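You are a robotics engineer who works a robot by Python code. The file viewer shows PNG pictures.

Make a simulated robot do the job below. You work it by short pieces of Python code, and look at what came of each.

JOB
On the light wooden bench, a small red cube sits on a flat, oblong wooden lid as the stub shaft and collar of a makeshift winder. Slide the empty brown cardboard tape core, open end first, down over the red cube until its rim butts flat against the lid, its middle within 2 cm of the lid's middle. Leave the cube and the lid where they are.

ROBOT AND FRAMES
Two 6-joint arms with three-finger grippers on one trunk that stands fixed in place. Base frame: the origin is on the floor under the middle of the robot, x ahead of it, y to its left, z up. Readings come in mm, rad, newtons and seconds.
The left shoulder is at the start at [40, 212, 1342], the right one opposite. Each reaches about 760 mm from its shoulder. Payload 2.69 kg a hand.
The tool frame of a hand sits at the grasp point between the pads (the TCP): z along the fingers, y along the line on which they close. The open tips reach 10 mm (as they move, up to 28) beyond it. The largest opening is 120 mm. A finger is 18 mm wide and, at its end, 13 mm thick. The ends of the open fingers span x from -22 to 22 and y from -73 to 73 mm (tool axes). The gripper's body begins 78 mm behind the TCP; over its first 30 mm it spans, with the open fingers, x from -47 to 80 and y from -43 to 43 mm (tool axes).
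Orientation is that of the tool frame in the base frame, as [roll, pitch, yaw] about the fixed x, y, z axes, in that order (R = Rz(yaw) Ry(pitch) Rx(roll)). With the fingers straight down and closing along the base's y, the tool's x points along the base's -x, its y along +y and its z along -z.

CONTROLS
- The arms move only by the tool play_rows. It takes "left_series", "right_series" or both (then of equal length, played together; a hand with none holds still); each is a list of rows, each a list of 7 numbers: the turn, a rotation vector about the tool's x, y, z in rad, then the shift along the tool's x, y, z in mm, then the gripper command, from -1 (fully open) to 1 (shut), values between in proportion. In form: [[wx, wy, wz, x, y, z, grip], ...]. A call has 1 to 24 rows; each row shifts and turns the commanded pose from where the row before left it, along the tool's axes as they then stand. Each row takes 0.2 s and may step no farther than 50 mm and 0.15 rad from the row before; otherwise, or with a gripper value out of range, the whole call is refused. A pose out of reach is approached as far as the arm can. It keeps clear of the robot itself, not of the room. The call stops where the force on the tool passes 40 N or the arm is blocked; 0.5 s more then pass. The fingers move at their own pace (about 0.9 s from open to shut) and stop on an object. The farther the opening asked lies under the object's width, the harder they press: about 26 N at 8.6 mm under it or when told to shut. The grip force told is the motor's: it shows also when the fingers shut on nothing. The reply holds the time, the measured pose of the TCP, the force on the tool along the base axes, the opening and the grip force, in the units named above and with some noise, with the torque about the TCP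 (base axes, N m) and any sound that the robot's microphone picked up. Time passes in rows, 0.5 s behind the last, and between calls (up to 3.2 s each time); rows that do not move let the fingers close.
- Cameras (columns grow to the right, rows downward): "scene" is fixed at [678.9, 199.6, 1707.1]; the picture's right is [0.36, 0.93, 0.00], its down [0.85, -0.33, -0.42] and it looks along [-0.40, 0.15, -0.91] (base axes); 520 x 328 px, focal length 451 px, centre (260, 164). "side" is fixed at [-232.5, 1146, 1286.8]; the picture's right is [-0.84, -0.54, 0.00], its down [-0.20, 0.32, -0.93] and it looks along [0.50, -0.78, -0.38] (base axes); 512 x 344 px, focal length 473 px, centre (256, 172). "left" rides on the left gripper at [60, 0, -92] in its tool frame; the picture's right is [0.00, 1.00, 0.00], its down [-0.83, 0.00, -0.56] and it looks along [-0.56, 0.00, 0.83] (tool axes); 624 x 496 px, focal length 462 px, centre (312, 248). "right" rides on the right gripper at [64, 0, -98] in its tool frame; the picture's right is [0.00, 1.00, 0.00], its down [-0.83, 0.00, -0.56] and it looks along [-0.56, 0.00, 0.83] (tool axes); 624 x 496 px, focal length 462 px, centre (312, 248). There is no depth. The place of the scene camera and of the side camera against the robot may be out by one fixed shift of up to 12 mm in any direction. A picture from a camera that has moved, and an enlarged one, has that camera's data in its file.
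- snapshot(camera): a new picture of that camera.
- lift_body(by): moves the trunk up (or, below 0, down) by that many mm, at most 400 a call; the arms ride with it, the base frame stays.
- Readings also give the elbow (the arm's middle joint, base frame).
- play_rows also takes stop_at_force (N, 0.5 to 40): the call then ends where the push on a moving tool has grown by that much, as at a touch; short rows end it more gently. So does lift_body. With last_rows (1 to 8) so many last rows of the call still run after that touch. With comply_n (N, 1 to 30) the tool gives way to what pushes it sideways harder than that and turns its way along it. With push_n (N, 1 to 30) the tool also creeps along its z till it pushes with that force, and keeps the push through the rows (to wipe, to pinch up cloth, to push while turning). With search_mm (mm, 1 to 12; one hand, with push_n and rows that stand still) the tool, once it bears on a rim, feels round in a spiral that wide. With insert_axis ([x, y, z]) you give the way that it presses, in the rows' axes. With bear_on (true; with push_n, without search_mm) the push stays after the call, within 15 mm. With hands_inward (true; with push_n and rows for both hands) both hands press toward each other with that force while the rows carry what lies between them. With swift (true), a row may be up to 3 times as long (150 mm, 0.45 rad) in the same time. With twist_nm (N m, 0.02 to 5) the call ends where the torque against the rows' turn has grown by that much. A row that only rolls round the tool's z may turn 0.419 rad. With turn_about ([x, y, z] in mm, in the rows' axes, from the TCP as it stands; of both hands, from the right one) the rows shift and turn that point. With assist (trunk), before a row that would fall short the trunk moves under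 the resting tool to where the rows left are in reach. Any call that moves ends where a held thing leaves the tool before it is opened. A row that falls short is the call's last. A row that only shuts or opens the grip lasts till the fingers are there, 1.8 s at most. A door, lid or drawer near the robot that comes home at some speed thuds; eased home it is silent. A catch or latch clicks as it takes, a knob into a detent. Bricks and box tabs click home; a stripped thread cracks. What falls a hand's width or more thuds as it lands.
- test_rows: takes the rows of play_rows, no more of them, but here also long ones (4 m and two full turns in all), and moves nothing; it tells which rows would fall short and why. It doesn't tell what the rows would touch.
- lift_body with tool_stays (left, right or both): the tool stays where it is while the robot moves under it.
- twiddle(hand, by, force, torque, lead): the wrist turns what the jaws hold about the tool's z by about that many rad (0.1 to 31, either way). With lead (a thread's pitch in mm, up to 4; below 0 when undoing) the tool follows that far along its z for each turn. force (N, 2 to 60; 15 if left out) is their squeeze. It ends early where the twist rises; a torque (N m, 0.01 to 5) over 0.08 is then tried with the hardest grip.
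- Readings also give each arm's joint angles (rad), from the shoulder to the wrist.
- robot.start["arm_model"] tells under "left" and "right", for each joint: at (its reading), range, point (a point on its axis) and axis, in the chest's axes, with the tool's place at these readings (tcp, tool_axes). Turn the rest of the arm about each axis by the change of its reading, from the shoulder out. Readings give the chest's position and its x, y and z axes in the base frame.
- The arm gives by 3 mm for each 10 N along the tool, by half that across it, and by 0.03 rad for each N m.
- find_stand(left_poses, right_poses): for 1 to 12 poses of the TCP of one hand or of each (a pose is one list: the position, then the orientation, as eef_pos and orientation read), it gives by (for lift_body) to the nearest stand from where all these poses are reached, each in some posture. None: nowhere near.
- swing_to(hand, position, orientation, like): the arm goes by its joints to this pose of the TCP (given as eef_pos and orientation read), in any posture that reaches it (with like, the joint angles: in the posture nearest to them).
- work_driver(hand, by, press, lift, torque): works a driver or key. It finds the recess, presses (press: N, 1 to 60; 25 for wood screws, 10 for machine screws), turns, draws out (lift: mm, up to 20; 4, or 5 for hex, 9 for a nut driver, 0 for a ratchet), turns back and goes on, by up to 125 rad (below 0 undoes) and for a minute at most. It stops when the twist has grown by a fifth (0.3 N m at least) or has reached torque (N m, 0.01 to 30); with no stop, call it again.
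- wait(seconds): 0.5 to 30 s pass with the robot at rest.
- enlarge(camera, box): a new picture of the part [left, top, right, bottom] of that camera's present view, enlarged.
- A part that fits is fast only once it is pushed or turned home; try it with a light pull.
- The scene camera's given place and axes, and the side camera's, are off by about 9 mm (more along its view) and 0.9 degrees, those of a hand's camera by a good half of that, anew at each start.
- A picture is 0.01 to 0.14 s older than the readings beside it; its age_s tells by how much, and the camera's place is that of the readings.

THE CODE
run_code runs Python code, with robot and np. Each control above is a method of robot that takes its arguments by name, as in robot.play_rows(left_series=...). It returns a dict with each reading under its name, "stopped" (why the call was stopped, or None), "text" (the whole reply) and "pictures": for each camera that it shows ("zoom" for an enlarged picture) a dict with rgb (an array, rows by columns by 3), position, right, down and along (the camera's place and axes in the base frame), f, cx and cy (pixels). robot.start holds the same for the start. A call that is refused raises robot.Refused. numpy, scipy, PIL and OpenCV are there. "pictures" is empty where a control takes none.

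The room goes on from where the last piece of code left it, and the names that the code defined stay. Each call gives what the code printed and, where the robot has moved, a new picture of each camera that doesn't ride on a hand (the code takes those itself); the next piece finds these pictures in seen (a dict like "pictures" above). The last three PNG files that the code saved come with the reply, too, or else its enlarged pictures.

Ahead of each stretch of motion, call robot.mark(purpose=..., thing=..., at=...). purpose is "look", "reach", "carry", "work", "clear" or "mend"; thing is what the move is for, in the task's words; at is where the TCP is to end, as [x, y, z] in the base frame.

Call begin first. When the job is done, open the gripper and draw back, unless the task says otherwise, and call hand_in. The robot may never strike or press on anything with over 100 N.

Request:
begin()

```text
The code runs in /workdir/runs/start0.
time: 0.0
left_eef_pos: [235.4, 348.2, 1035.3]
left_orientation: [-3.14, 0.0, 3.141]
left_contact_force: [0.1, 0.6, -0.4]
left_torque: [0.02, -0.05, 0.02]
left_opening: 120.2
left_gripper_force: 0.0
left_joint angles: [-0.291, 1.381, 0.0, 2.382, 1.23, -1.504, 0.794]
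left_elbow: [49.0, 501.1, 1280.2]
right_eef_pos: [453.7, -210.7, 911.1]
right_orientation: [3.139, 0.001, -3.141]
right_contact_force: [-0.4, -1.0, -0.1]
right_torque: [-0.01, -0.02, -0.02]
right_opening: 119.5
right_gripper_force: 0.0
right_joint angles: [0.541, 0.0, 0.0, 1.251, 0.0, -1.794, 0.0]
right_elbow: [214.6, -214.5, 1104.4]
trunk travel left (down, up): [-468.0, 29.0]
chest position: [0.5, 0.0, 1342.5]
chest axes: [[1.0, 0.0, -0.0002], [0.0, 1.0, -0.0002], [0.0002, 0.0002, 1.0]]
at 0 s; pictures: scene, side
```

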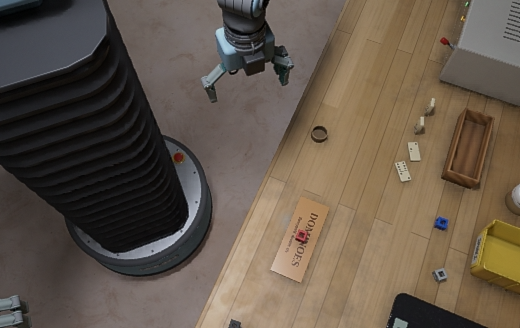

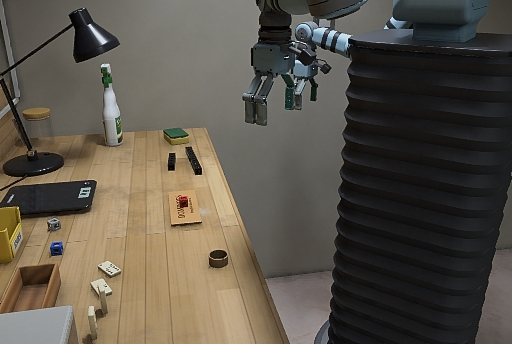

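```python
import numpy as np
from PIL import Image
print(robot.start.keys())
for k,p in robot.start['pictures'].items():
    print(k,{a:b for a,b in p.items() if a!='rgb'})
print(robot.start['arm_model'])
z1=robot.enlarge(camera='scene',box=[295,112,345,157])
z2=robot.enlarge(camera='scene',box=[260,190,340,290])
z3=robot.enlarge(camera='side',box=[195,240,245,280])
for z in (z1,z2,z3):
    print({a:b for a,b in z['pictures']['zoom'].items() if a!='rgb'}, z['pictures']['zoom']['rgb'].shape)
```

```text
dict_keys(['stopped', 'text', 'time', 'left_eef_pos', 'left_orientation', 'left_contact_force', 'left_torque', 'left_opening', 'left_gripper_force', 'left_joint angles', 'left_elbow', 'right_eef_pos', 'right_orientation', 'right_contact_force', 'right_torque', 'right_opening', 'right_gripper_force', 'right_joint angles', 'right_elbow', 'trunk travel left (down, up)', 'chest position', 'chest axes', 'pictures', 'arm_model'])
scene {'position': array([ 678.9,  199.6, 1707.1]), 'right': array([0.3596, 0.9331, 0.    ]), 'down': array([ 0.8452, -0.3257, -0.4238]), 'along': array([-0.3954,  0.1524, -0.9058]), 'f': 450.6, 'cx': 260.0, 'cy': 164.0, 'age_s': 0.088}
right {'position': array([ 391.4, -211.4, 1008.4]), 'right': array([-4.e-03,  1.e+00,  2.e-04]), 'down': array([0.8312, 0.0032, 0.556 ]), 'along': array([ 0.556 ,  0.0024, -0.8312]), 'f': 461.8, 'cx': 312.0, 'cy': 248.0, 'age_s': 0.049}
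left {'position': array([ 176.8,  348.3, 1126.6]), 'right': array([ 4.8e-03,  1.0e+00, -1.0e-04]), 'down': array([ 0.8313, -0.0039,  0.5558]), 'along': array([ 0.5558, -0.0027, -0.8313]), 'f': 461.8, 'cx': 312.0, 'cy': 248.0, 'age_s': 0.039}
side {'position': array([-232.5, 1146. , 1286.8]), 'right': array([-0.8391, -0.544 ,  0.    ]), 'down': array([-0.2049,  0.3161, -0.9263]), 'along': array([ 0.5039, -0.7773, -0.3767]), 'f': 472.6, 'cx': 256.0, 'cy': 172.0, 'age_s': 0.119}
{'left': {'at': [-0.29095, 1.38003, 0.0, 2.38185, 1.23046, -1.505, 0.7943], 'range': [[-1.15192, 2.96706], [-0.40143, 2.56563], [0.0, 0.0], [0.03491, 2.51327], [-2.86234, 2.86234], [-2.00713, 2.00713], [-3.00197, 3.00197]], 'point': [[39.8, 147.2, 0.1], [39.8, 211.8, 0.1], [35.0, 298.2, -15.8], [50.4, 499.7, -61.0], [122.1, 464.0, -75.3], [235.7, 348.4, -86.0], [235.7, 348.4, -141.0]], 'axis': [[0.0, -1.0, -0.0002], [0.958, 0.0, -0.2867], [0.0, 0.0, 0.0], [-0.2815, -0.1895, -0.9407], [-0.6992, 0.7119, 0.0658], [-0.7134, -0.7007, -0.0002], [-0.0002, -0.0002, 1.0]], 'slides': [False, False, False, False, False, False, False], 'tcp': [235.7, 348.4, -306.4], 'tool_axes': [[-1.0, 0.0001, -0.0002], [0.0001, 1.0, 0.0002], [0.0002, 0.0002, -1.0]]}, 'right': {'at': [0.54158, 0.0, 0.0, 1.2521, 0.0, -1.79367, 0.0], 'range': [[-1.15192, 2.96706], [-0.40143, 2.56563], [0.0, 0.0], [0.03491, 2.51327], [-2.86234, 2.86234], [-2.00713, 2.00713], [-3.00197, 3.00197]], 'point': [[39.8, -147.6, 0.1], [39.8, -212.3, 0.1], [85.1, -212.3, -75.3], [214.7, -212.2, -236.8], [295.4, -212.2, -246.9], [453.8, -212.2, -211.0], [453.8, -212.2, -266.0]], 'axis': [[0.0, -1.0, -0.0002], [-0.8568, 0.0001, -0.5156], [0.0, 0.0, 0.0], [0.0, -1.0, -0.0002], [0.9752, 0.0, 0.2212], [0.0, -1.0, -0.0001], [0.0001, 0.0001, -1.0]], 'slides': [False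, False, False, False, False, False, False], 'tcp': [453.8, -212.2, -431.4], 'tool_axes': [[-1.0, 0.0, -0.0001], [0.0, 1.0, 0.0001], [0.0001, 0.0001, -1.0]]}}
{'position': array([ 678.9,  199.6, 1707.1]), 'right': array([0.3596, 0.9331, 0.    ]), 'down': array([ 0.8452, -0.3257, -0.4238]), 'along': array([-0.3954,  0.1524, -0.9058]), 'f': 3284.3, 'cx': -177.3, 'cy': 379.0, 'age_s': 0.088} (328, 520, 3)
{'position': array([ 678.9,  199.6, 1707.1]), 'right': array([0.3596, 0.9331, 0.    ]), 'down': array([ 0.8452, -0.3257, -0.4238]), 'along': array([-0.3954,  0.1524, -0.9058]), 'f': 1477.9, 'cx': 128.8, 'cy': -85.3, 'age_s': 0.088} (328, 520, 3)
{'position': array([-232.5, 1146. , 1286.8]), 'right': array([-0.8391, -0.544 ,  0.    ]), 'down': array([-0.2049,  0.3161, -0.9263]), 'along': array([ 0.5039, -0.7773, -0.3767]), 'f': 4064.1, 'cx': 565.6, 'cy': -584.8, 'age_s': 0.119} (344, 512, 3)
at 0 s; pictures: 002_zoom.png, 003_zoom.png, 004_zoom.png
```

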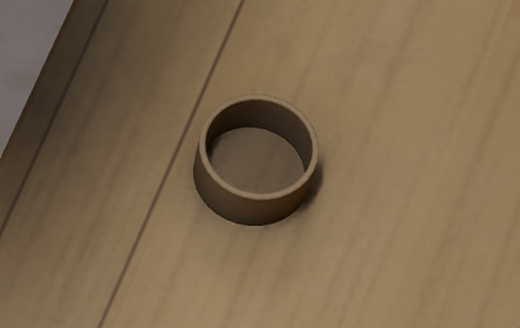

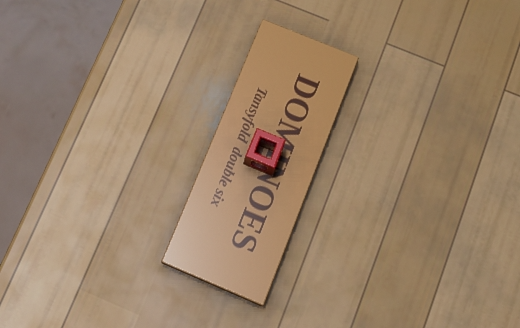

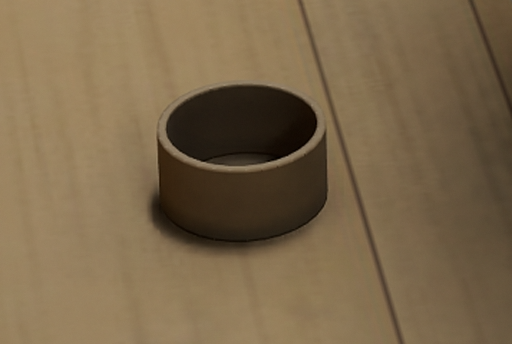

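```python
Z={}
Z['core_scene']=z1['pictures']['zoom'];Z['lid_scene']=z2['pictures']['zoom'];Z['core_side']=z3['pictures']['zoom']
Z['cube_scene']=robot.enlarge(camera='scene',box=[282,222,322,250])['pictures']['zoom']
Z['lid_side']=robot.enlarge(camera='side',box=[155,183,220,231])['pictures']['zoom']
Z['cube_side']=robot.enlarge(camera='side',box=[165,189,201,215])['pictures']['zoom']
for k in ['cube_scene','lid_side','cube_side']:
    print(k,{a:b for a,b in Z[k].items() if a!='rgb'})
```

```text
cube_scene {'position': array([ 678.9,  199.6, 1707.1]), 'right': array([0.3596, 0.9331, 0.    ]), 'down': array([ 0.8452, -0.3257, -0.4238]), 'along': array([-0.3954,  0.1524, -0.9058]), 'f': 5278.3, 'cx': -232.0, 'cy': -679.4, 'age_s': 0.088}
lid_side {'position': array([-232.5, 1146. , 1286.8]), 'right': array([-0.8391, -0.544 ,  0.    ]), 'down': array([-0.2049,  0.3161, -0.9263]), 'along': array([ 0.5039, -0.7773, -0.3767]), 'f': 3386.7, 'cx': 746.9, 'cy': -78.8, 'age_s': 0.119}
cube_side {'position': array([-232.5, 1146. , 1286.8]), 'right': array([-0.8391, -0.544 ,  0.    ]), 'down': array([-0.2049,  0.3161, -0.9263]), 'along': array([ 0.5039, -0.7773, -0.3767]), 'f': 6252.4, 'cx': 1221.8, 'cy': -224.9, 'age_s': 0.119}
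at 0 s; pictures: 005_zoom.png, 006_zoom.png, 007_zoom.png
```

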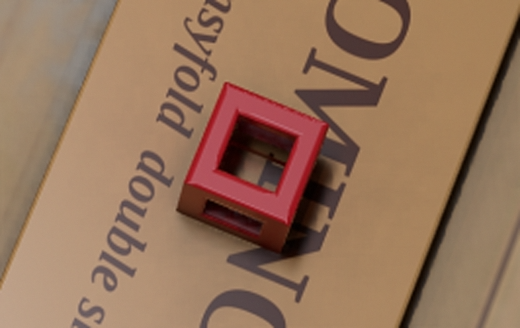

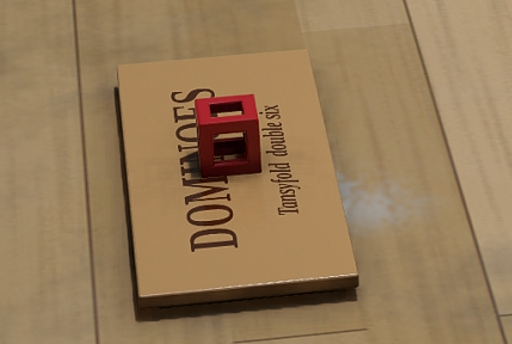

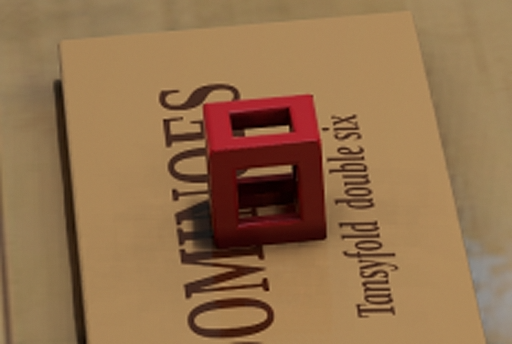

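```python
for k in ['left','right']:
    Image.fromarray(robot.start['pictures'][k]['rgb']).save(k+'0.png')
```

```text
at 0 s; pictures: left0.png, right0.png
```

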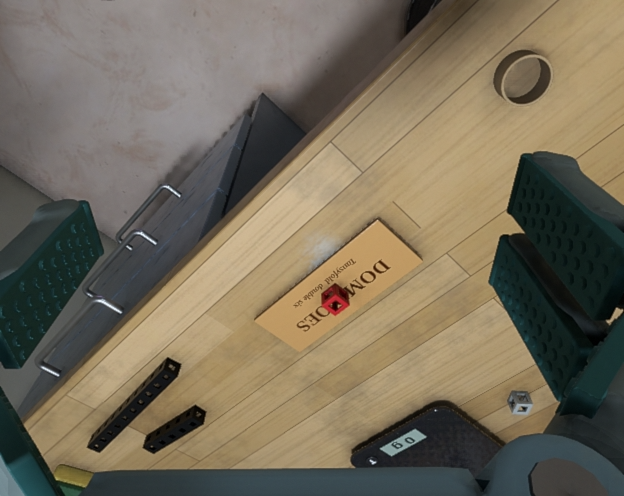

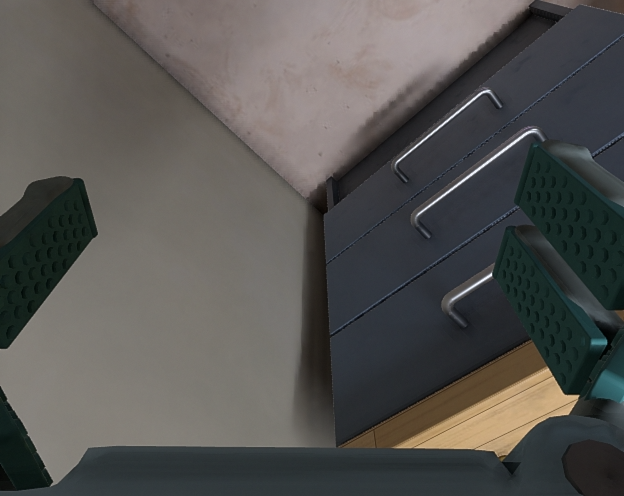

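```python
Z['core_left']=robot.enlarge(camera='left',box=[473,37,573,117])['pictures']['zoom']
Z['lid_left']=robot.enlarge(camera='left',box=[240,205,440,364])['pictures']['zoom']
Z['cube_left']=robot.enlarge(camera='left',box=[296,269,374,331])['pictures']['zoom']
for k in ['core_left','lid_left','cube_left']:
    print(k,{a:b for a,b in Z[k].items() if a!='rgb'},Z[k]['rgb'].shape)
```

```text
core_left {'position': array([ 176.8,  348.3, 1126.6]), 'right': array([ 4.8e-03,  1.0e+00, -1.0e-04]), 'down': array([ 0.8313, -0.0039,  0.5558]), 'along': array([ 0.5558, -0.0027, -0.8313]), 'f': 2863.4, 'cx': -996.2, 'cy': 1308.2, 'age_s': 0.039} (496, 624, 3)
lid_left {'position': array([ 176.8,  348.3, 1126.6]), 'right': array([ 4.8e-03,  1.0e+00, -1.0e-04]), 'down': array([ 0.8313, -0.0039,  0.5558]), 'along': array([ 0.5558, -0.0027, -0.8313]), 'f': 1440.7, 'cx': 224.7, 'cy': 134.1, 'age_s': 0.039} (496, 624, 3)
cube_left {'position': array([ 176.8,  348.3, 1126.6]), 'right': array([ 4.8e-03,  1.0e+00, -1.0e-04]), 'down': array([ 0.8313, -0.0039,  0.5558]), 'along': array([ 0.5558, -0.0027, -0.8313]), 'f': 3694.7, 'cx': 128.0, 'cy': -168.0, 'age_s': 0.039} (496, 624, 3)
at 0 s; pictures: 008_zoom.png, 009_zoom.png, 010_zoom.png
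```

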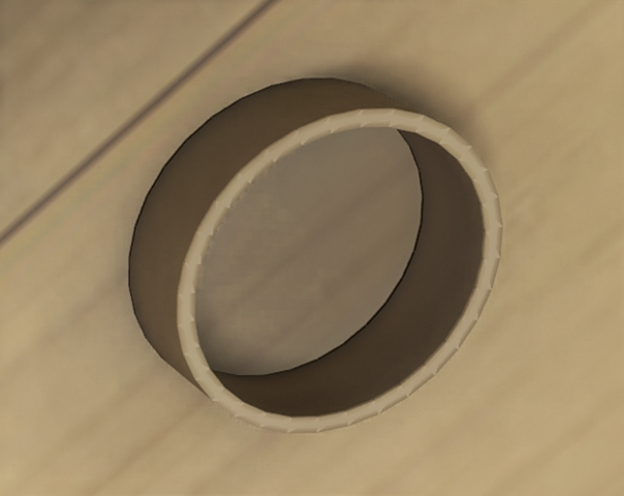

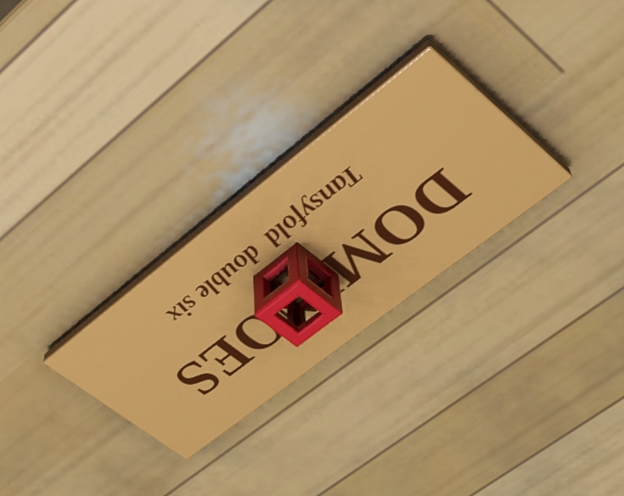

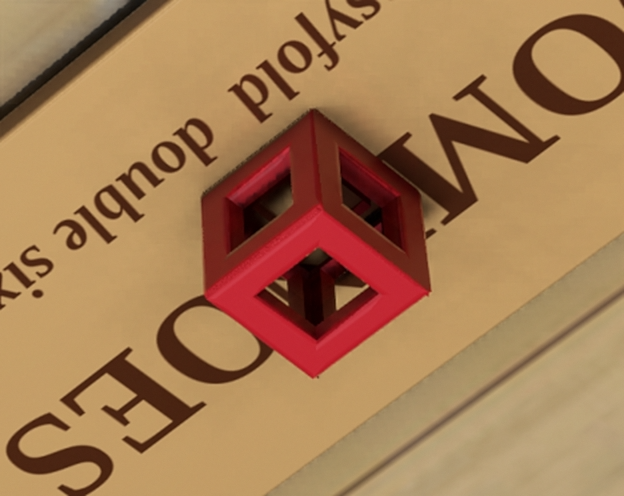

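```python
def ray(p,u,v):
    d=np.array(p['along'])+np.array(p['right'])*(u-p['cx'])/p['f']+np.array(p['down'])*(v-p['cy'])/p['f']
    return np.array(p['position'],float),d/np.linalg.norm(d)
def tri(obs):
    A=np.zeros((3,3));b=np.zeros(3);rs=[]
    for p,u,v in obs:
        o,d=ray(p,u,v);M=np.eye(3)-np.outer(d,d);A+=M;b+=M@o;rs.append((o,M))
    x=np.linalg.solve(A,b)
    return x,[round(float(np.linalg.norm(M@(x-o))),1) for o,M in rs]
def onz(p,u,v,z):
    o,d=ray(p,u,v);return o+d*(z-o[2])/d[2]
def proj(p,X):
    d=np.asarray(X)-np.array(p['position']);w=d@np.array(p['along'])
    return np.stack([p['cx']+p['f']*(d@np.array(p['right']))/w,p['cy']+p['f']*(d@np.array(p['down']))/w],-1)
np.set_printoptions(precision=1,suppress=True)
lid={'A':[(264,20),(357,275),(430,43)],'B':[(358,58),(139,296),(571,174)],'C':[(264,305),(118,64),(187,459)],'D':[(162,262),(308,49),(44,361)]}
for k,v in lid.items():
    obs=[(Z[n],*uv) for n,uv in zip(['lid_scene','lid_side','lid_left'],v)]
    print(k,tri(obs),tri(obs[:2]),tri(obs[1:]),tri([obs[0],obs[2]]))
cube={'A':[(226,82),(320,138),(320,207)],'B':[(328,124),(209,148),(430,293)],'C':[(291,224),(204,102),(316,378)],'D':[(186,182),(314,95),(206,297)]}
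for k,v in cube.items():
    obs=[(Z[n],*uv) for n,uv in zip(['cube_scene','cube_side','cube_left'],v)]
    print(k,tri(obs),tri(obs[:2]),tri(obs[1:]),tri([obs[0],obs[2]]))
obs=[(Z['core_scene'],258.5,147),(Z['core_side'],242,127),(Z['core_left'],340,270)]
print('core',tri(obs),tri(obs[:2]),tri(obs[1:]),tri([obs[0],obs[2]]))
```

```text
A (array([382.9, 410.7, 778.3]), [4.0, 7.1, 6.5]) (array([383.2, 414.7, 781.2]), [4.3, 4.3]) (array([388.8, 407.8, 772.4]), [5.5, 5.5]) (array([379.3, 408.3, 779.6]), [3.8, 3.8])
B (array([430.4, 458. , 777. ]), [4.9, 8.5, 8.2]) (array([430.5, 462.6, 781.3]), [4.9, 4.9]) (array([437.9, 455. , 770.5]), [6.7, 6.7]) (array([426.2, 455.3, 777. ]), [5.0, 5.0])
C (array([553.1, 337.3, 777.5]), [1.7, 7.6, 7.2]) (array([554.7, 339.7, 782.6]), [3.3, 3.3]) (array([557.8, 334.8, 774.1]), [7.1, 7.1]) (array([550.6, 336.1, 772.3]), [2.8, 2.8])
D (array([505.7, 289.5, 777.8]), [1.2, 6.6, 5.7]) (array([507.6, 290.9, 781.8]), [3.2, 3.2]) (array([508.2, 288.5, 776. ]), [6.0, 6.0]) (array([503.3, 288.3, 773.1]), [1.3, 1.3])
A (array([453.9, 373.8, 798.4]), [2.7, 7.3, 6.5]) (array([455.1, 376.7, 802.1]), [4.0, 4.0]) (array([459.5, 371.2, 793.9]), [6.2, 6.2]) (array([450.5, 372.1, 796.4]), [3.0, 3.0])
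B (array([467.7, 387.5, 798.1]), [3.0, 7.8, 7.0]) (array([468.8, 390.8, 802.1]), [4.3, 4.3]) (array([474. , 384.8, 793.1]), [6.5, 6.5]) (array([464.1, 385.7, 795.9]), [3.3, 3.3])
C (array([481.4, 374.1, 798.1]), [2.6, 7.5, 6.9]) (array([482.7, 377.1, 802.3]), [3.8, 3.8]) (array([487.1, 371.4, 793.6]), [6.5, 6.5]) (array([478.1, 372.6, 795. ]), [3.3, 3.3])
D (array([467.7, 360.2, 798.1]), [2.3, 6.8, 6.1]) (array([468.9, 362.9, 801.7]), [3.6, 3.6]) (array([472.9, 357.7, 794. ]), [5.8, 5.8]) (array([464.6, 358.7, 795.7]), [2.7, 2.7])
core (array([259.8, 510. , 786.9]), [8.5, 7.1, 8.2]) (array([256.8, 516.3, 790.3]), [5.5, 5.5]) (array([266.8, 507. , 779. ]), [3.8, 3.8]) (array([258.1, 503.4, 798.1]), [6.5, 6.5])
at 0 s; pictures: none, as the robot has not moved
```

```python
Z['fL']=robot.enlarge(camera='left',box=[0,180,240,380])['pictures']['zoom']
Z['fR']=robot.enlarge(camera='left',box=[384,140,624,340])['pictures']['zoom']
Z['hand_side']=robot.enlarge(camera='side',box=[220,50,340,135])['pictures']['zoom']
from scipy.spatial.transform import Rotation as Rot
def pose(r,h='left'):
    return np.array(r[h+'_eef_pos']),Rot.from_euler('xyz',r[h+'_orientation']).as_matrix()
P0,R0=pose(robot.start)
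for name,pts in [('fL',[(-9,-60,10),(9,-60,10),(9,-73,10)]),('fR',[(-22,60,10),(-4,60,10),(4,60,10),(22,60,10),(22,73,10)])]:
    print(name,{a:b for a,b in Z[name].items() if a in('f','cx','cy')})
    for q in pts: print(q,proj(Z[name],P0+R0@np.array(q)))
print(R0.T@(Z['fL']['position']-P0))
```

```text
fL {'f': 1145.4, 'cx': 773.8, 'cy': 168.6}
(-9, -60, 10) [211.8 170. ]
(9, -60, 10) [160.7  16.9]
(9, -73, 10) [27.7 17.5]
fR {'f': 1145.4, 'cx': -149.8, 'cy': 267.8}
(-22, 60, 10) [385.6 360.6]
(-4, 60, 10) [429.9 224.3]
(4, 60, 10) [452. 156.]
(22, 60, 10) [508.8 -18.7]
(22, 73, 10) [651.4 -19.3]
[ 58.6  -0.1 -91.3]
at 0 s; pictures: 011_zoom.png, 012_zoom.png, 013_zoom.png
```

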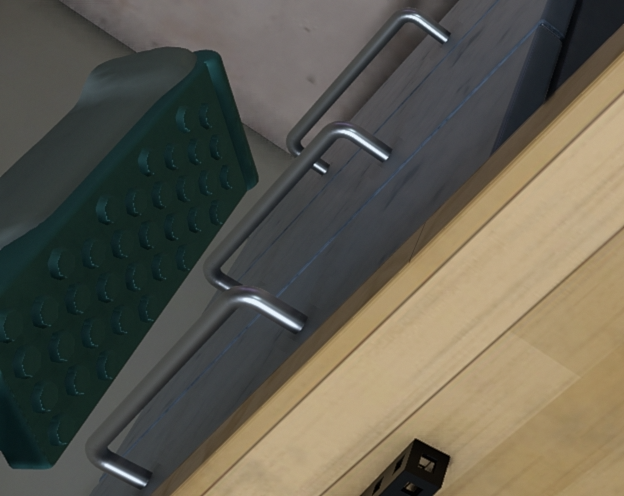

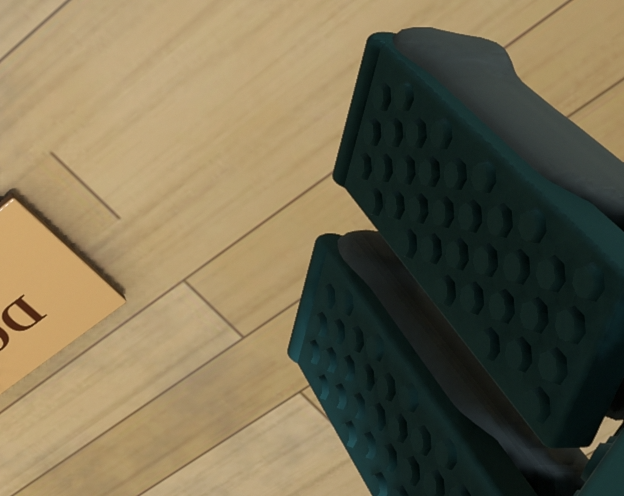

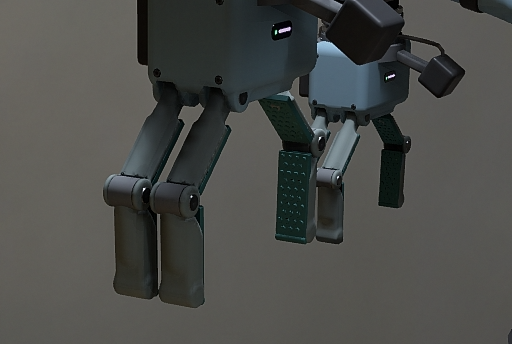

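```python
import cv2
def show(p,pts,name,sc=2):
    im=cv2.resize(np.ascontiguousarray(p['rgb']),None,fx=sc,fy=sc,interpolation=cv2.INTER_CUBIC)
    for X in pts:
        u,v=proj(p,X);cv2.circle(im,(int(round(u*sc)),int(round(v*sc))),2,(255,255,0),-1)
    Image.fromarray(im).save(name)
tips=[(-9,-60,10),(9,-60,10),(9,-73,10),(-9,-73,10)]+[(x,y,10) for x in(-22,-4,4,22) for y in (60,73)]
PR,RR=pose(robot.start,'right')
Z['h_scene']=robot.enlarge(camera='scene',box=[195,40,300,106])['pictures']['zoom']
Z['h_side']=robot.enlarge(camera='side',box=[238,78,322,130])['pictures']['zoom']
T=[P0+R0@np.array(q) for q in tips]+[PR+RR@np.array(q) for q in tips]
show(Z['h_scene'],T,'a.png');show(Z['h_side'],T,'b.png')
for k in ['h_scene','h_side']:
    print(k,[(q,proj(Z[k],X)*2) for q,X in zip(tips+tips,T)])
```

```text
h_scene [((-9, -60, 10), array([234.6, 633.4])), ((9, -60, 10), array([202.6, 554.8])), ((9, -73, 10), array([134.5, 576.4])), ((-9, -73, 10), array([166. , 655.4])), ((-22, 60, 10), array([879.3, 490.2])), ((-22, 73, 10), array([944.9, 469. ])), ((-4, 60, 10), array([842.2, 414.1])), ((-4, 73, 10), array([907.3, 393.3])), ((4, 60, 10), array([825.9, 380.7])), ((4, 73, 10), array([890.9, 360. ])), ((22, 60, 10), array([789.8, 306.5])), ((22, 73, 10), array([854.2, 286.1])), ((-9, -60, 10), array([-2454.7,  3101.7])), ((9, -60, 10), array([-2463.8,  2993.6])), ((9, -73, 10), array([-2544.1,  3023.5])), ((-9, -73, 10), array([-2535.8,  3132.2])), ((-22, 60, 10), array([-1714.3,  2903. ])), ((-22, 73, 10), array([-1636.9,  2873.6])), ((-4, 60, 10), array([-1730.1,  2798.5])), ((-4, 73, 10), array([-1653.4,  2769.7])), ((4, 60, 10), array([-1737.1,  2752.7])), ((4, 73, 10), array([-1660.7,  2724.2])), ((22, 60, 10), array([-1752.5,  2651.1])), ((22, 73, 10), array([-1676.8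,  2623. ]))]
h_side [((-9, -60, 10), array([600.5, 447. ])), ((9, -60, 10), array([691.2, 461.7])), ((9, -73, 10), array([727. , 445.2])), ((-9, -73, 10), array([636.8, 430.8])), ((-22, 60, 10), array([158.4, 600.6])), ((-22, 73, 10), array([112.9, 620.4])), ((-4, 60, 10), array([253.4, 618.3])), ((-4, 73, 10), array([208.5, 638.5])), ((4, 60, 10), array([296.2, 626.3])), ((4, 73, 10), array([251.6, 646.7])), ((22, 60, 10), array([394. , 644.4])), ((22, 73, 10), array([350. , 665.2])), ((-9, -60, 10), array([895.1, 333. ])), ((9, -60, 10), array([953.7, 341.6])), ((9, -73, 10), array([974.5, 332.2])), ((-9, -73, 10), array([916.1, 323.6])), ((-22, 60, 10), array([643.5, 418.1])), ((-22, 73, 10), array([619.2, 428.7])), ((-4, 60, 10), array([704. , 427.7])), ((-4, 73, 10), array([680. , 438.4])), ((4, 60, 10), array([731.2, 432.1])), ((4, 73, 10), array([707.3, 442.8])), ((22, 60, 10), array([792.8, 441.9])), ((22, 73, 10), array([769.2, 452.8]))]
at 0 s; pictures: a.png, b.png
```

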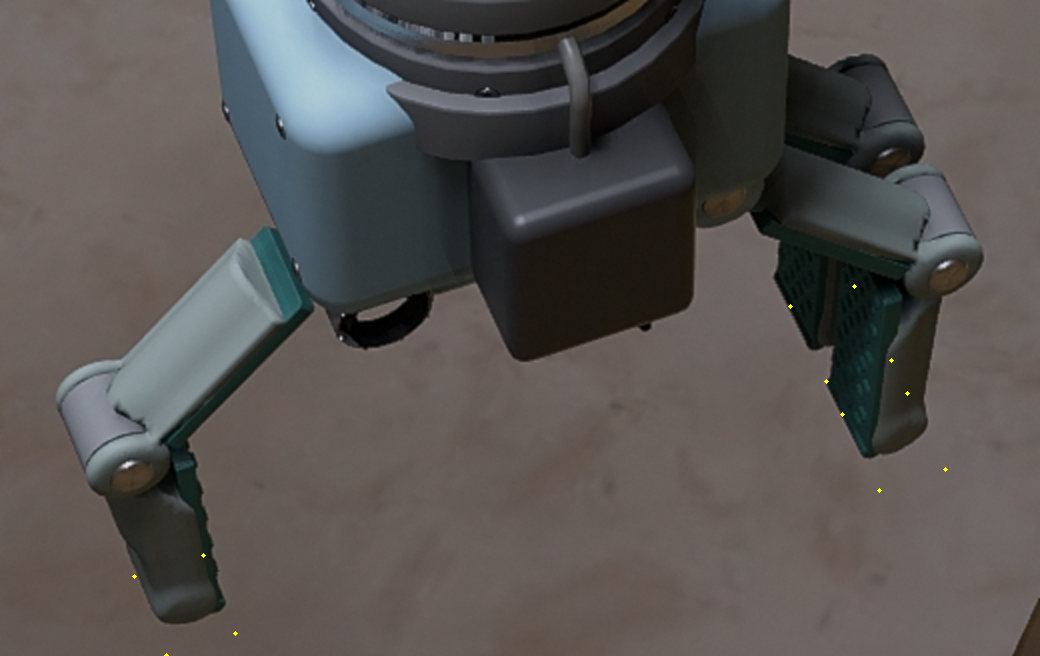

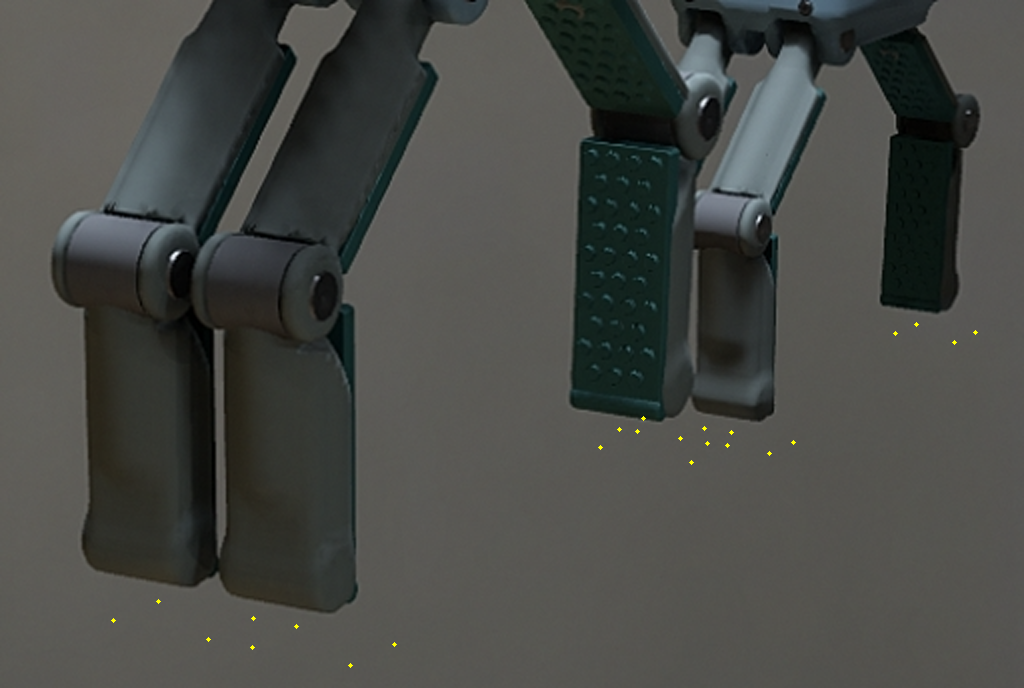

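```python
from scipy.optimize import least_squares
def corr(p,c):
    # c: shift (right,down,along) mm, rot (about right,down,along) rad
    B=np.stack([p['right'],p['down'],p['along']],1).astype(float)
    U,_,Vt=np.linalg.svd(B);B=U@Vt
    B2=B@Rot.from_rotvec(c[3:6]).as_matrix()
    q=dict(p);q['position']=np.array(p['position'])+B@c[:3];q['right'],q['down'],q['along']=B2.T
    return q
camof=lambda n:'scene' if 'scene' in n else 'side' if 'side' in n else 'left'
fing=[('h_scene','L',(-9,-60,10),(112,304.5)),('h_scene','L',(-22,60,10),(434.5,228.5)),('h_scene','L',(4,60,10),(407,174)),('h_scene','L',(-4,60,10),(415,191)),
('h_side','L',(-9,-60,10),(285.5,203.5)),('h_side','L',(9,-60,10),(330.5,210.5)),('h_side','L',(22,60,10),(178.5,300)),
('h_side','R',(-9,-60,10),(440,152.5)),('h_side','R',(9,-60,10),(469.5,156)),('h_side','R',(22,60,10),(387,207.5)),
('fL','L',(-9,-60,10),(258,183)),('fL','L',(9,-60,10),(214,51)),('fR','L',(-22,60,10),(289,357)),('fR','L',(-4,60,10),(320,236)),('fR','L',(4,60,10),(334,181)),('fR','L',(22,60,10),(372,34))]
def circ_res(p,uv,c,z,r):
    X=np.array([onz(p,u,v,z) for u,v in uv]);return np.linalg.norm(X[:,:2]-c,axis=1)-r
rim_o={'core_scene':[(199,147),(258,94),(319,148),(258,200)],'core_side':[(157,131),(242,82),(327,123),(242,172)],'core_left':[(177,308),(385,108),(503,230),(300,433),(240,172),(440,370)]}
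rim_i={'core_scene':[(205,147),(258,99),(313,148),(258,195)],'core_side':[(166,128),(242,86),(318,123),(242,166)],'core_left':[(194,305),(380,127),(485,235),(300,417)]}
bot_o={'core_scene':[(255,225),(194,175)],'core_side':[(244,241),(200,235),(300,229)],'core_left':[(129,270),(325,78),(200,126)]}
def rect(c,a,l,w,z):
    e=np.array([np.cos(a),np.sin(a)]);n=np.array([-e[1],e[0]])
    return {k:np.r_[c+e*s*l/2+n*t*w/2,z] for k,s,t in [('A',-1,-1),('B',-1,1),('C',1,1),('D',1,-1)]}
names=['lx','ly','la','ll','lw','lz','cx','cy','ca','cs','cz','kx','ky','kz','kr','ki','bz','lip','tipdz']
x0=np.r_[np.zeros(18),468,374,-.785,172,67,777,468,374,-.785,19.5,798,260,510,788,19,17,770,1,0]
def unpack(x):
    return {'scene':x[:6],'side':x[6:12],'left':x[12:18]},dict(zip(names,x[18:]))
def res(x):
    C,g=unpack(x);r=[]
    for k,c in C.items():
        s=(9,9,15,.016) if k!='left' else (5,5,10,.009)
        r+=list(c[:3]/np.array(s[:3]))+list(c[3:]/s[3])
    r+=[(g['lip']-1)/.7,g['tipdz']/.7]
    cam={n:corr(p,C[camof(n)]) for n,p in Z.items()}
    for n,h,q,uv in fing:
        q=np.array(q,float);q[1]-=np.sign(q[1])*g['lip'];q[2]+=g['tipdz']
        X=P0+R0@q if h=='L' else PR+RR@q
        d=np.linalg.norm(X-cam[n]['position'])
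        r+=list((proj(cam[n],X)-uv)*d/cam[n]['f']/(1.0 if camof(n)!='left' else .6))
    L=rect(np.array([g['lx'],g['ly']]),g['la'],g['ll'],g['lw'],g['lz']);Q=rect(np.array([g['cx'],g['cy']]),g['ca'],g['cs'],g['cs'],g['cz'])
    for S,O,pre,sg in [(L,lid,'lid_',.6),(Q,cube,'cube_',.4)]:
        for k,v in O.items():
            for n,uv in zip(['scene','side','left'],v):
                p=cam[pre+n];d=np.linalg.norm(S[k]-p['position'])
                r+=list((proj(p,S[k])-uv)*d/p['f']/sg)
    c=np.array([g['kx'],g['ky']])
    for O,z,rad in [(rim_o,g['kz'],g['kr']),(rim_i,g['kz'],g['ki']),(bot_o,g['bz'],g['kr'])]:
        for n,uv in O.items(): r+=list(circ_res(cam[n],uv,c,z,rad)/.5)
    r.append((g['cz']-g['lz']-g['cs'])/.5)
    return np.array(r)
s=least_squares(res,x0,x_scale='jac')
C,g=unpack(s.x);cov=np.linalg.inv(s.jac.T@s.jac);sd=np.sqrt(np.diag(cov))
np.set_printoptions(precision=3)
print(C,s.cost,len(s.fun));print({k:(round(v,2),round(e,2)) for (k,v),e in zip(g.items(),sd[18:])});print(sd[:18]);print(np.round(s.fun,1))
```

```text
{'scene': array([-1.781,  2.305,  7.764, -0.002,  0.003,  0.01 ]), 'side': array([ 5.56 ,  3.929,  9.031, -0.002,  0.001, -0.007]), 'left': array([  4.046,  -1.097, -17.977,   0.001,  -0.002,   0.004])} 14.26596068574375 135
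{'lx': (np.float64(467.03), np.float64(2.43)), 'ly': (np.float64(373.15), np.float64(1.4)), 'la': (np.float64(-0.78), np.float64(0.0)), 'll': (np.float64(175.39), np.float64(1.53)), 'lw': (np.float64(67.59), np.float64(0.67)), 'lz': (np.float64(772.1), np.float64(2.65)), 'cx': (np.float64(467.16), np.float64(2.36)), 'cy': (np.float64(373.14), np.float64(1.31)), 'ca': (np.float64(-0.78), np.float64(0.01)), 'cs': (np.float64(19.69), np.float64(0.24)), 'cz': (np.float64(792.42), np.float64(2.47)), 'kx': (np.float64(255.82), np.float64(1.22)), 'ky': (np.float64(513.55), np.float64(1.7)), 'kz': (np.float64(782.39), np.float64(2.5)), 'kr': (np.float64(19.07), np.float64(0.2)), 'ki': (np.float64(17.11), np.float64(0.2)), 'bz': (np.float64(764.35), np.float64(2.67)), 'lip': (np.float64(0.39), np.float64(0.44)), 'tipdz': (np.float64(0.01), np.float64(0.69))}
[3.447 3.757 7.227 0.005 0.004 0.003 1.539 1.86  8.333 0.001 0.002 0.004
 0.759 0.714 1.184 0.004 0.004 0.002]
[-0.2  0.3  0.5 -0.1  0.2  0.7  0.6  0.4  0.6 -0.1  0.1 -0.4  0.8 -0.2
 -1.8  0.1 -0.3  0.4 -0.9  0.  -0.1 -0.1 -0.   0.3 -0.1  0.2  0.1  0.1
  0.  -0.   0.2  0.2  0.5  0.  -0.2 -0.  -0.2  0.5  0.5 -0.8 -0.2 -0.2
  0.5  0.  -0.1  0.1 -0.1  0.6  0.1 -0.2  0.1 -0.2 -0.8 -0.5  0.5  0.3
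 -0.   1.4  0.7 -0.8  0.7 -0.1  0.5  1.3 -0.7  0.2 -0.1  0.2 -0.2 -0.2
  0.2 -0.3 -0.3  0.1  0.2  0.2 -0.   0.1  0.4  0.5 -0.1 -0.2  0.9  0.3
  0.5  0.2  0.1 -0.1 -0.3  0.3 -0.3  0.2 -0.1  0.  -0.1 -0.1 -0.8 -0.7
 -0.3 -0.7  0.1  0.3 -0.1  0.5  0.2 -0.8  0.2 -0.1  0.1 -0.1  0.2  0.2
 -0.2  0.3  0.2  0.5  0.1  0.8  0.1 -0.4  0.  -1.  -0.  -0.4 -0.1  0.1
 -0.7 -0.3 -0.1 -0.5  1.   0.  -0.2  0.2  1.3]
at 0 s; pictures: none, as the robot has not moved
```

```python
RD=np.diag([-1.,1.,-1.])
def gv(o): return float(np.clip(1-o/60.,-1,1))
def rows_through(P,R,pts,grips,Rt=None):
    rows=[];P=np.array(P,float);R=R.copy();n=len(pts)
    dw=np.zeros(3) if Rt is None else Rot.from_matrix(R.T@Rt).as_rotvec()/n
    for X,gp in zip(pts,grips):
        d=R.T@(np.array(X)-P);rows.append([*map(float,dw),*map(float,d),float(gp)])
        P=np.array(X,float);R=R@Rot.from_rotvec(dw).as_matrix()
    return rows
def ease(n): 
    t=np.arange(1,n+1)/n;return .5-.5*np.cos(np.pi*t)
def bez(ctrl,n):
    ctrl=np.array(ctrl,float);t=np.linspace(0,1,400);from math import comb
    m=len(ctrl)-1;B=sum(comb(m,i)*(t**i*(1-t)**(m-i))[:,None]*ctrl[i] for i in range(m+1))
    sl=np.r_[0,np.cumsum(np.linalg.norm(np.diff(B,axis=0),axis=1))]
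    return np.array([[np.interp(e*sl[-1],sl,B[:,j]) for j in range(3)] for e in ease(n)])
K=np.array([g['kx'],g['ky']]);CB=np.array([g['cx'],g['cy']])
way=[np.r_[K,850],np.r_[K,797],np.r_[K,850],np.r_[CB,850],np.r_[CB,804],np.r_[CB,920]]
t=robot.test_rows(left_series=rows_through(P0,R0,way,[0]*6));print(t['text'])
```

```text
left hand would fall short: row 5 (row 5: the arm is stretched; short by 37.0 mm and 0.0 rad; another posture of the arm reaches the last pose; with assist the robot looks for a place from which the rows are in reach)
at 0 s; pictures: scene, side
```

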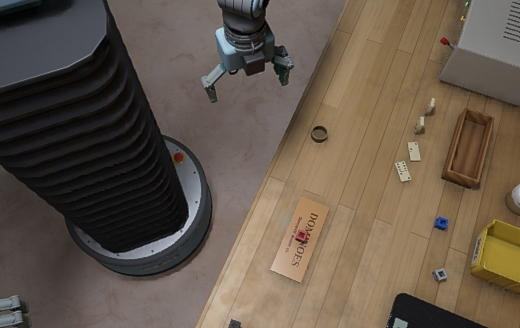

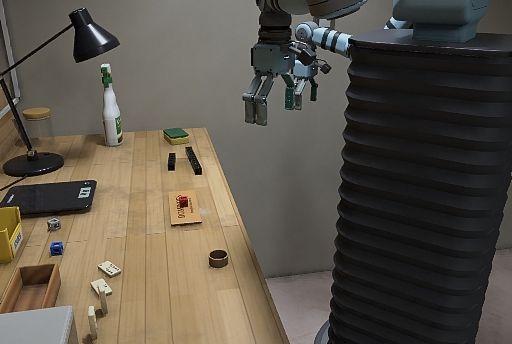

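```python
print(robot.find_stand(left_poses=[[*map(float,w),np.pi,0,np.pi] for w in way]))
M=robot.start['arm_model']['left']
def fk(q):
    p=np.array(M['tcp'],float);R=np.array(M['tool_axes']).T
    el=np.array(M['point'][3],float)
    for i in reversed(range(7)):
        a=np.array(M['axis'][i])
        if not a.any(): continue
        Q=Rot.from_rotvec(a/np.linalg.norm(a)*(q[i]-M['at'][i])).as_matrix();o=np.array(M['point'][i])
        p=o+Q@(p-o);R=Q@R
        if i<3: el=o+Q@(el-o)
    return p,R,el
def ik(X,q0,dz):
    ch=np.array([.5,0,1342.5+dz])
    def f(v):
        q=np.insert(v,2,0);p,R,_=fk(q);return np.r_[p+ch-X,200*Rot.from_matrix(R@RD.T).as_rotvec()]
    s=least_squares(f,np.delete(q0,2));q=np.insert(s.x,2,0);return q,np.linalg.norm(s.fun),fk(q)[2]+ch
print(M['range'])
for dz in (-80,-100,-130):
    q=np.array(M['at']);print(dz)
    for w in way:
        q,e,el=ik(w,q,dz);print(w.round(),q,round(e,1),el.round())
sc=corr(robot.start['pictures']['scene'],C['scene'])
for uv in [(345,0),(268,175),(197,325)]:
    X=onz(sc,*uv,764);print('edge',X,(X[0]+X[1])/2**.5)
print('right hand',(PR[0]+PR[1])/2**.5)
```

```text
{'stopped': None, 'text': 'by: -100.0', 'by': -100.0, 'pictures': {}}
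[[-1.15192, 2.96706], [-0.40143, 2.56563], [0.0, 0.0], [0.03491, 2.51327], [-2.86234, 2.86234], [-2.00713, 2.00713], [-3.00197, 3.00197]]
-80
[256. 514. 850.] [-0.333  1.217  0.     1.568  1.218 -1.237 -0.003] 0.0 [  33.  487. 1158.]
[256. 514. 797.] [-0.191  0.986  0.     1.397  1.022 -1.286 -0.151] 0.0 [  37.  456. 1098.]
[256. 514. 850.] [-0.333  1.217  0.     1.568  1.218 -1.237 -0.003] 0.0 [  33.  487. 1158.]
[467. 373. 850.] [ 0.677  0.369  0.     0.991  0.287 -1.697 -0.201] 0.0 [ 233.  318. 1067.]
[467. 373. 804.] [ 0.7    0.339  0.     0.764  0.258 -1.496 -0.243] 0.0 [ 240.  309. 1069.]
[467. 373. 920.] [ 0.722  0.407  0.     1.192  0.324 -1.939 -0.157] 0.0 [ 239.  328. 1079.]
-100
[256. 514. 850.] [-0.429  1.352  0.     1.62   1.331 -1.153  0.053] 0.0 [  39.  498. 1173.]
[256. 514. 797.] [-0.237  1.062  0.     1.467  1.087 -1.284 -0.094] 0.0 [  34.  468. 1097.]
[256. 514. 850.] [-0.429  1.352  0.     1.62   1.331 -1.153  0.053] 0.0 [  39.  498. 1173.]
[467. 373. 850.] [ 0.682  0.381  0.     1.061  0.299 -1.771 -0.186] 0.0 [ 233.  321. 1049.]
[467. 373. 804.] [ 0.682  0.352  0.     0.877  0.271 -1.59  -0.223] 0.0 [ 235.  313. 1047.]
[467. 373. 920.] [ 0.747  0.416  0.     1.23   0.332 -2.    -0.149] 0.0 [ 243.  330. 1065.]
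-130
[256. 514. 850.] [-0.572  1.571  0.     1.649  1.525 -1.025  0.091] 7.2 [  64.  505. 1198.]
[256. 514. 797.] [-1.15   1.941  0.     1.559  1.965 -0.425 -0.026] 0.0 [ 148.  485. 1231.]
[256. 514. 850.] [-0.572  1.571  0.     1.649  1.525 -1.025  0.091] 7.2 [  64.  505. 1198.]
[467. 373. 850.] [-1.346  2.744  0.     1.146  2.996 -0.638 -0.271] 0.0 [ 310.  325. 1246.]
[467. 373. 804.] [-1.508  2.77   0.     1.005  3.103 -0.624 -0.339] 0.0 [ 315.  318. 1202.]
[467. 373. 920.] [-1.129  2.715  0.     1.272  2.871 -0.724 -0.185] 0.0 [ 293.  333. 1302.]
edge [-103.948  759.053  764.   ] 463.22926685523754
edge [304.487 364.203 764.   ] 472.8356340802275
edge [550.388 113.852 764.   ] 469.68819960634454
right hand 171.82694782833104
at 0 s; pictures: scene, side
```

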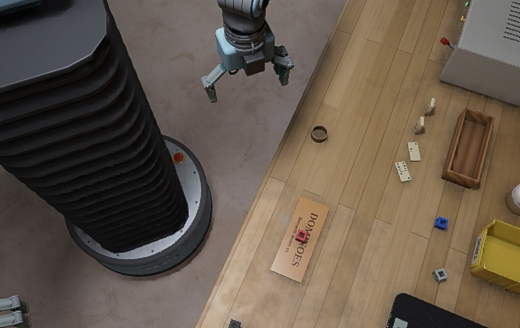

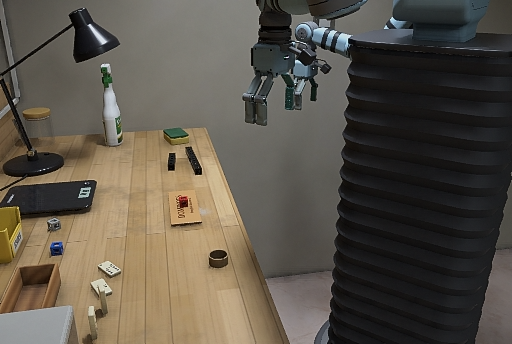

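```python
for dz in (-70,-80):
    S=P0+[0,0,dz]
    pts=bez([S,np.r_[S[:2]*.5+K*.5,S[2]-75],np.r_[K,850]],8)
    q=np.array(M['at']);print(dz)
    for w in list(pts)+way[1:5]+[np.r_[CB,890]]:
        q,e,el=ik(w,q,dz);print(w.round(),q,round(e,1))
    allp=[w-[0,0,dz] for w in list(pts)+way[1:5]+[np.r_[CB,890]]]
    print(robot.test_rows(left_series=rows_through(P0,R0,allp,[0]*len(allp)))['text'])
```

```text
-70
[236. 354. 960.] [-0.359  1.449  0.     2.36   1.23  -1.403  0.796] 0.0
[238. 370. 946.] [-0.492  1.571  0.     2.286  1.234 -1.211  0.778] 1.4
[241. 396. 925.] [-0.561  1.571  0.     2.166  1.234 -1.124  0.674] 2.6
[245. 427. 902.] [-0.633  1.571  0.     2.019  1.264 -1.011  0.537] 0.7
[249. 459. 880.] [-0.485  1.352  0.     1.853  1.222 -1.166  0.3  ] 0.0
[253. 487. 864.] [-0.392  1.244  0.     1.696  1.199 -1.222  0.126] 0.0
[255. 507. 853.] [-0.325  1.184  0.     1.582  1.181 -1.251  0.011] 0.0
[256. 514. 850.] [-0.3    1.165  0.     1.539  1.174 -1.259 -0.03 ] 0.0
[256. 514. 797.] [-0.169  0.951  0.     1.358  0.992 -1.282 -0.18 ] 0.0
[256. 514. 850.] [-0.3    1.165  0.     1.539  1.174 -1.259 -0.03 ] 0.0
[467. 373. 850.] [ 0.677  0.363  0.     0.95   0.281 -1.657 -0.209] 0.0
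[467. 373. 804.] [ 0.715  0.332  0.     0.695  0.251 -1.443 -0.255] 0.0
[467. 373. 890.] [ 0.687  0.387  0.     1.092  0.305 -1.807 -0.179] 0.0
left hand would fall short: row 2, 3, 4 (row 2: the arm can't take that pose from this posture; short by 9.0 mm and 0.0 rad; another posture of the arm reaches the last pose; with assist the robot looks for a place from which the rows are in reach)
-80
[236. 354. 950.] [-0.358  1.448  0.     2.36   1.23  -1.405  0.796] 0.0
[238. 370. 936.] [-0.49   1.571  0.     2.288  1.234 -1.213  0.78 ] 1.4
[241. 395. 916.] [-0.556  1.571  0.     2.171  1.235 -1.131  0.678] 2.9
[245. 426. 895.] [-0.622  1.571  0.     2.025  1.267 -1.026  0.541] 1.7
[249. 458. 875.] [-0.524  1.409  0.     1.868  1.254 -1.119  0.327] 0.0
[253. 487. 861.] [-0.425  1.295  0.     1.717  1.236 -1.19   0.152] 0.0
[255. 507. 853.] [-0.358  1.236  0.     1.608  1.223 -1.226  0.037] 0.0
[256. 514. 850.] [-0.333  1.217  0.     1.568  1.218 -1.237 -0.003] 0.0
[256. 514. 797.] [-0.191  0.986  0.     1.397  1.022 -1.286 -0.151] 0.0
[256. 514. 850.] [-0.333  1.217  0.     1.568  1.218 -1.237 -0.003] 0.0
[467. 373. 850.] [ 0.677  0.369  0.     0.991  0.287 -1.697 -0.201] 0.0
[467. 373. 804.] [ 0.7    0.339  0.     0.764  0.258 -1.496 -0.243] 0.0
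[467. 373. 890.] [ 0.694  0.392  0.     1.121  0.31  -1.841 -0.173] 0.0
left hand would fall short: row 2, 3, 4, 5 (row 2: the arm can't take that pose from this posture; short by 8.0 mm and 0.0 rad; another posture of the arm reaches the last pose; with assist the robot looks for a place from which the rows are in reach)
at 0 s; pictures: scene, side
```

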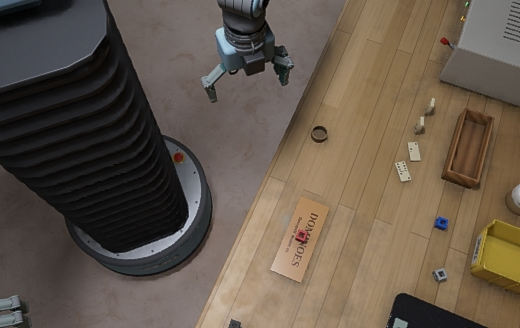

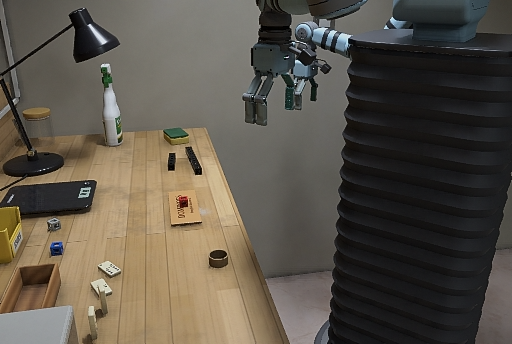

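```python
dz=-70
for cx_ in (280,300,320):
    S=P0+[0,0,dz]
    pts=bez([S,np.r_[cx_,400,885],np.r_[K,850]],8)
    q=np.array(M['at']);print(cx_)
    for w in list(pts):
        q,e,el=ik(w,q,dz);print(w.round(),q,round(e,1))
    allp=[w-[0,0,dz] for w in list(pts)+way[1:5]+[np.r_[CB,890]]]
    print(robot.test_rows(left_series=rows_through(P0,R0,allp,[0]*len(allp)))['text'])
```

```text
280
[239. 352. 959.] [-0.286  1.338  0.     2.354  1.207 -1.527  0.757] 0.0
[247. 365. 942.] [-0.272  1.253  0.     2.267  1.156 -1.558  0.655] 0.0
[257. 388. 919.] [-0.273  1.191  0.     2.133  1.108 -1.533  0.518] 0.0
[263. 419. 894.] [-0.286  1.164  0.     1.972  1.091 -1.46   0.369] 0.0
[264. 454. 874.] [-0.299  1.162  0.     1.81   1.107 -1.374  0.223] 0.0
[261. 485. 860.] [-0.304  1.165  0.     1.67   1.139 -1.307  0.094] 0.0
[257. 506. 852.] [-0.302  1.165  0.     1.574  1.165 -1.27   0.003] 0.0
[256. 514. 850.] [-0.3    1.165  0.     1.539  1.174 -1.259 -0.03 ] 0.0
every row is in reach
300
[240. 352. 960.] [-0.268  1.316  0.     2.351  1.204 -1.553  0.749] 0.0
[252. 364. 943.] [-0.224  1.2    0.     2.256  1.144 -1.622  0.632] 0.0
[265. 386. 920.] [-0.202  1.119  0.     2.112  1.081 -1.619  0.482] 0.0
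[273. 418. 895.] [-0.208  1.094  0.     1.944  1.055 -1.543  0.33 ] 0.0
[272. 454. 874.] [-0.235  1.111  0.     1.784  1.076 -1.434  0.192] 0.0
[265. 485. 860.] [-0.268  1.139  0.     1.654  1.12  -1.339  0.078] 0.0
[259. 506. 852.] [-0.292  1.158  0.     1.569  1.159 -1.279 -0.001] 0.0
[256. 514. 850.] [-0.3    1.165  0.     1.539  1.174 -1.259 -0.03 ] 0.0
every row is in reach
320
[241. 352. 960.] [-0.253  1.298  0.     2.348  1.201 -1.575  0.742] 0.0
[256. 363. 944.] [-0.185  1.158  0.     2.247  1.132 -1.674  0.614] 0.0
[273. 385. 921.] [-0.142  1.06   0.     2.091  1.055 -1.689  0.452] 0.0
[283. 417. 895.] [-0.138  1.034  0.     1.914  1.02  -1.612  0.293] 0.0
[280. 454. 874.] [-0.176  1.066  0.     1.756  1.045 -1.486  0.162] 0.0
[270. 486. 860.] [-0.234  1.115  0.     1.638  1.102 -1.367  0.062] 0.0
[260. 506. 852.] [-0.282  1.152  0.     1.565  1.154 -1.287 -0.006] 0.0
[256. 514. 850.] [-0.3    1.165  0.     1.539  1.174 -1.259 -0.03 ] 0.0
every row is in reach
at 0 s; pictures: scene, side
```

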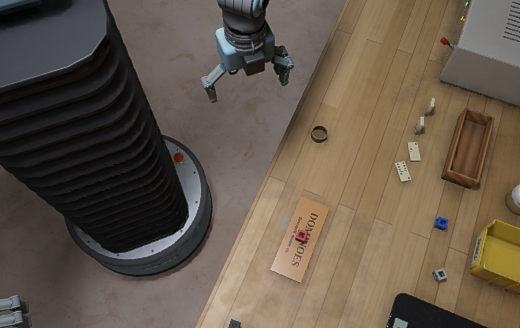

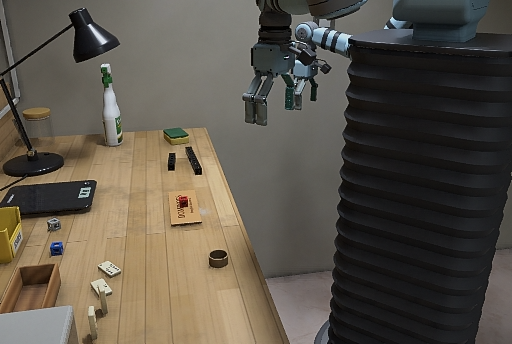

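```python
H=np.r_[K,845]
robot.mark(purpose='reach',thing='brown cardboard tape core',at=[float(v) for v in H])
r0=robot.lift_body(by=-70);print(r0['text'])
P,R=pose(r0)
pts=bez([P,np.r_[290,400,885],H],8)
rows=rows_through(P,RD,pts,[gv(o) for o in np.linspace(120,62,9)[1:]])
t=robot.test_rows(left_series=rows);print(t['text'])
if 'every row' in t['text']:
    r1=robot.play_rows(left_series=rows);print(r1['text']);print(r1['pictures'].keys())
    s1=robot.snapshot(camera='left');Image.fromarray(s1['pictures']['left']['rgb']).save('l1.png')
    print(s1['text'])
```

```text
time: 1.4
left_eef_pos: [237.4, 349.0, 964.6]
left_orientation: [-3.14, 0.0, 3.141]
left_contact_force: [0.0, 0.8, -0.4]
left_torque: [-0.02, -0.03, -0.02]
left_opening: 120.2
left_gripper_force: 0.1
left_joint angles: [-0.288, 1.388, 0.0, 2.382, 1.236, -1.503, 0.798]
left_elbow: [49.8, 500.8, 1213.2]
right_eef_pos: [454.7, -212.5, 839.6]
right_orientation: [3.139, 0.001, -3.141]
right_contact_force: [0.2, -0.5, 0.4]
right_torque: [0.0, -0.03, 0.02]
right_opening: 119.5
right_gripper_force: 0.0
right_joint angles: [0.541, 0.0, 0.0, 1.255, 0.0, -1.796, 0.0]
right_elbow: [214.9, -210.9, 1032.9]
trunk travel left (down, up): [-398.0, 99.0]
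chest position: [-0.3, 0.2, 1272.1]
chest axes: [[1.0, 0.0, -0.0003], [0.0, 1.0, -0.0001], [0.0003, 0.0001, 1.0]]
every row is in reach
time: 3.5
left_eef_pos: [253.9, 512.7, 845.7]
left_orientation: [-3.14, -0.002, 3.138]
left_contact_force: [-1.1, 0.1, 0.6]
left_torque: [0.0, -0.04, 0.0]
left_opening: 61.8
left_gripper_force: 0.1
left_joint angles: [-0.3, 1.157, 0.0, 1.534, 1.171, -1.258, -0.038]
left_elbow: [34.1, 479.3, 1150.9]
right_eef_pos: [454.5, -212.5, 839.2]
right_orientation: [3.139, 0.001, -3.141]
right_contact_force: [-0.9, 0.5, 0.2]
right_torque: [0.03, 0.04, 0.0]
right_opening: 119.5
right_gripper_force: 0.2
right_joint angles: [0.541, 0.0, 0.0, 1.253, 0.0, -1.794, 0.0]
right_elbow: [214.9, -210.9, 1032.9]
left joints allow a turn about the tool's z of: [2.967, -2.967]
trunk travel left (down, up): [-398.0, 99.0]
chest position: [-0.4, 0.3, 1272.3]
chest axes: [[1.0, 0.0, -0.0002], [0.0, 1.0, -0.0002], [0.0002, 0.0002, 1.0]]
dict_keys([])
taken
at 3 s; pictures: scene, side, l1.png
```

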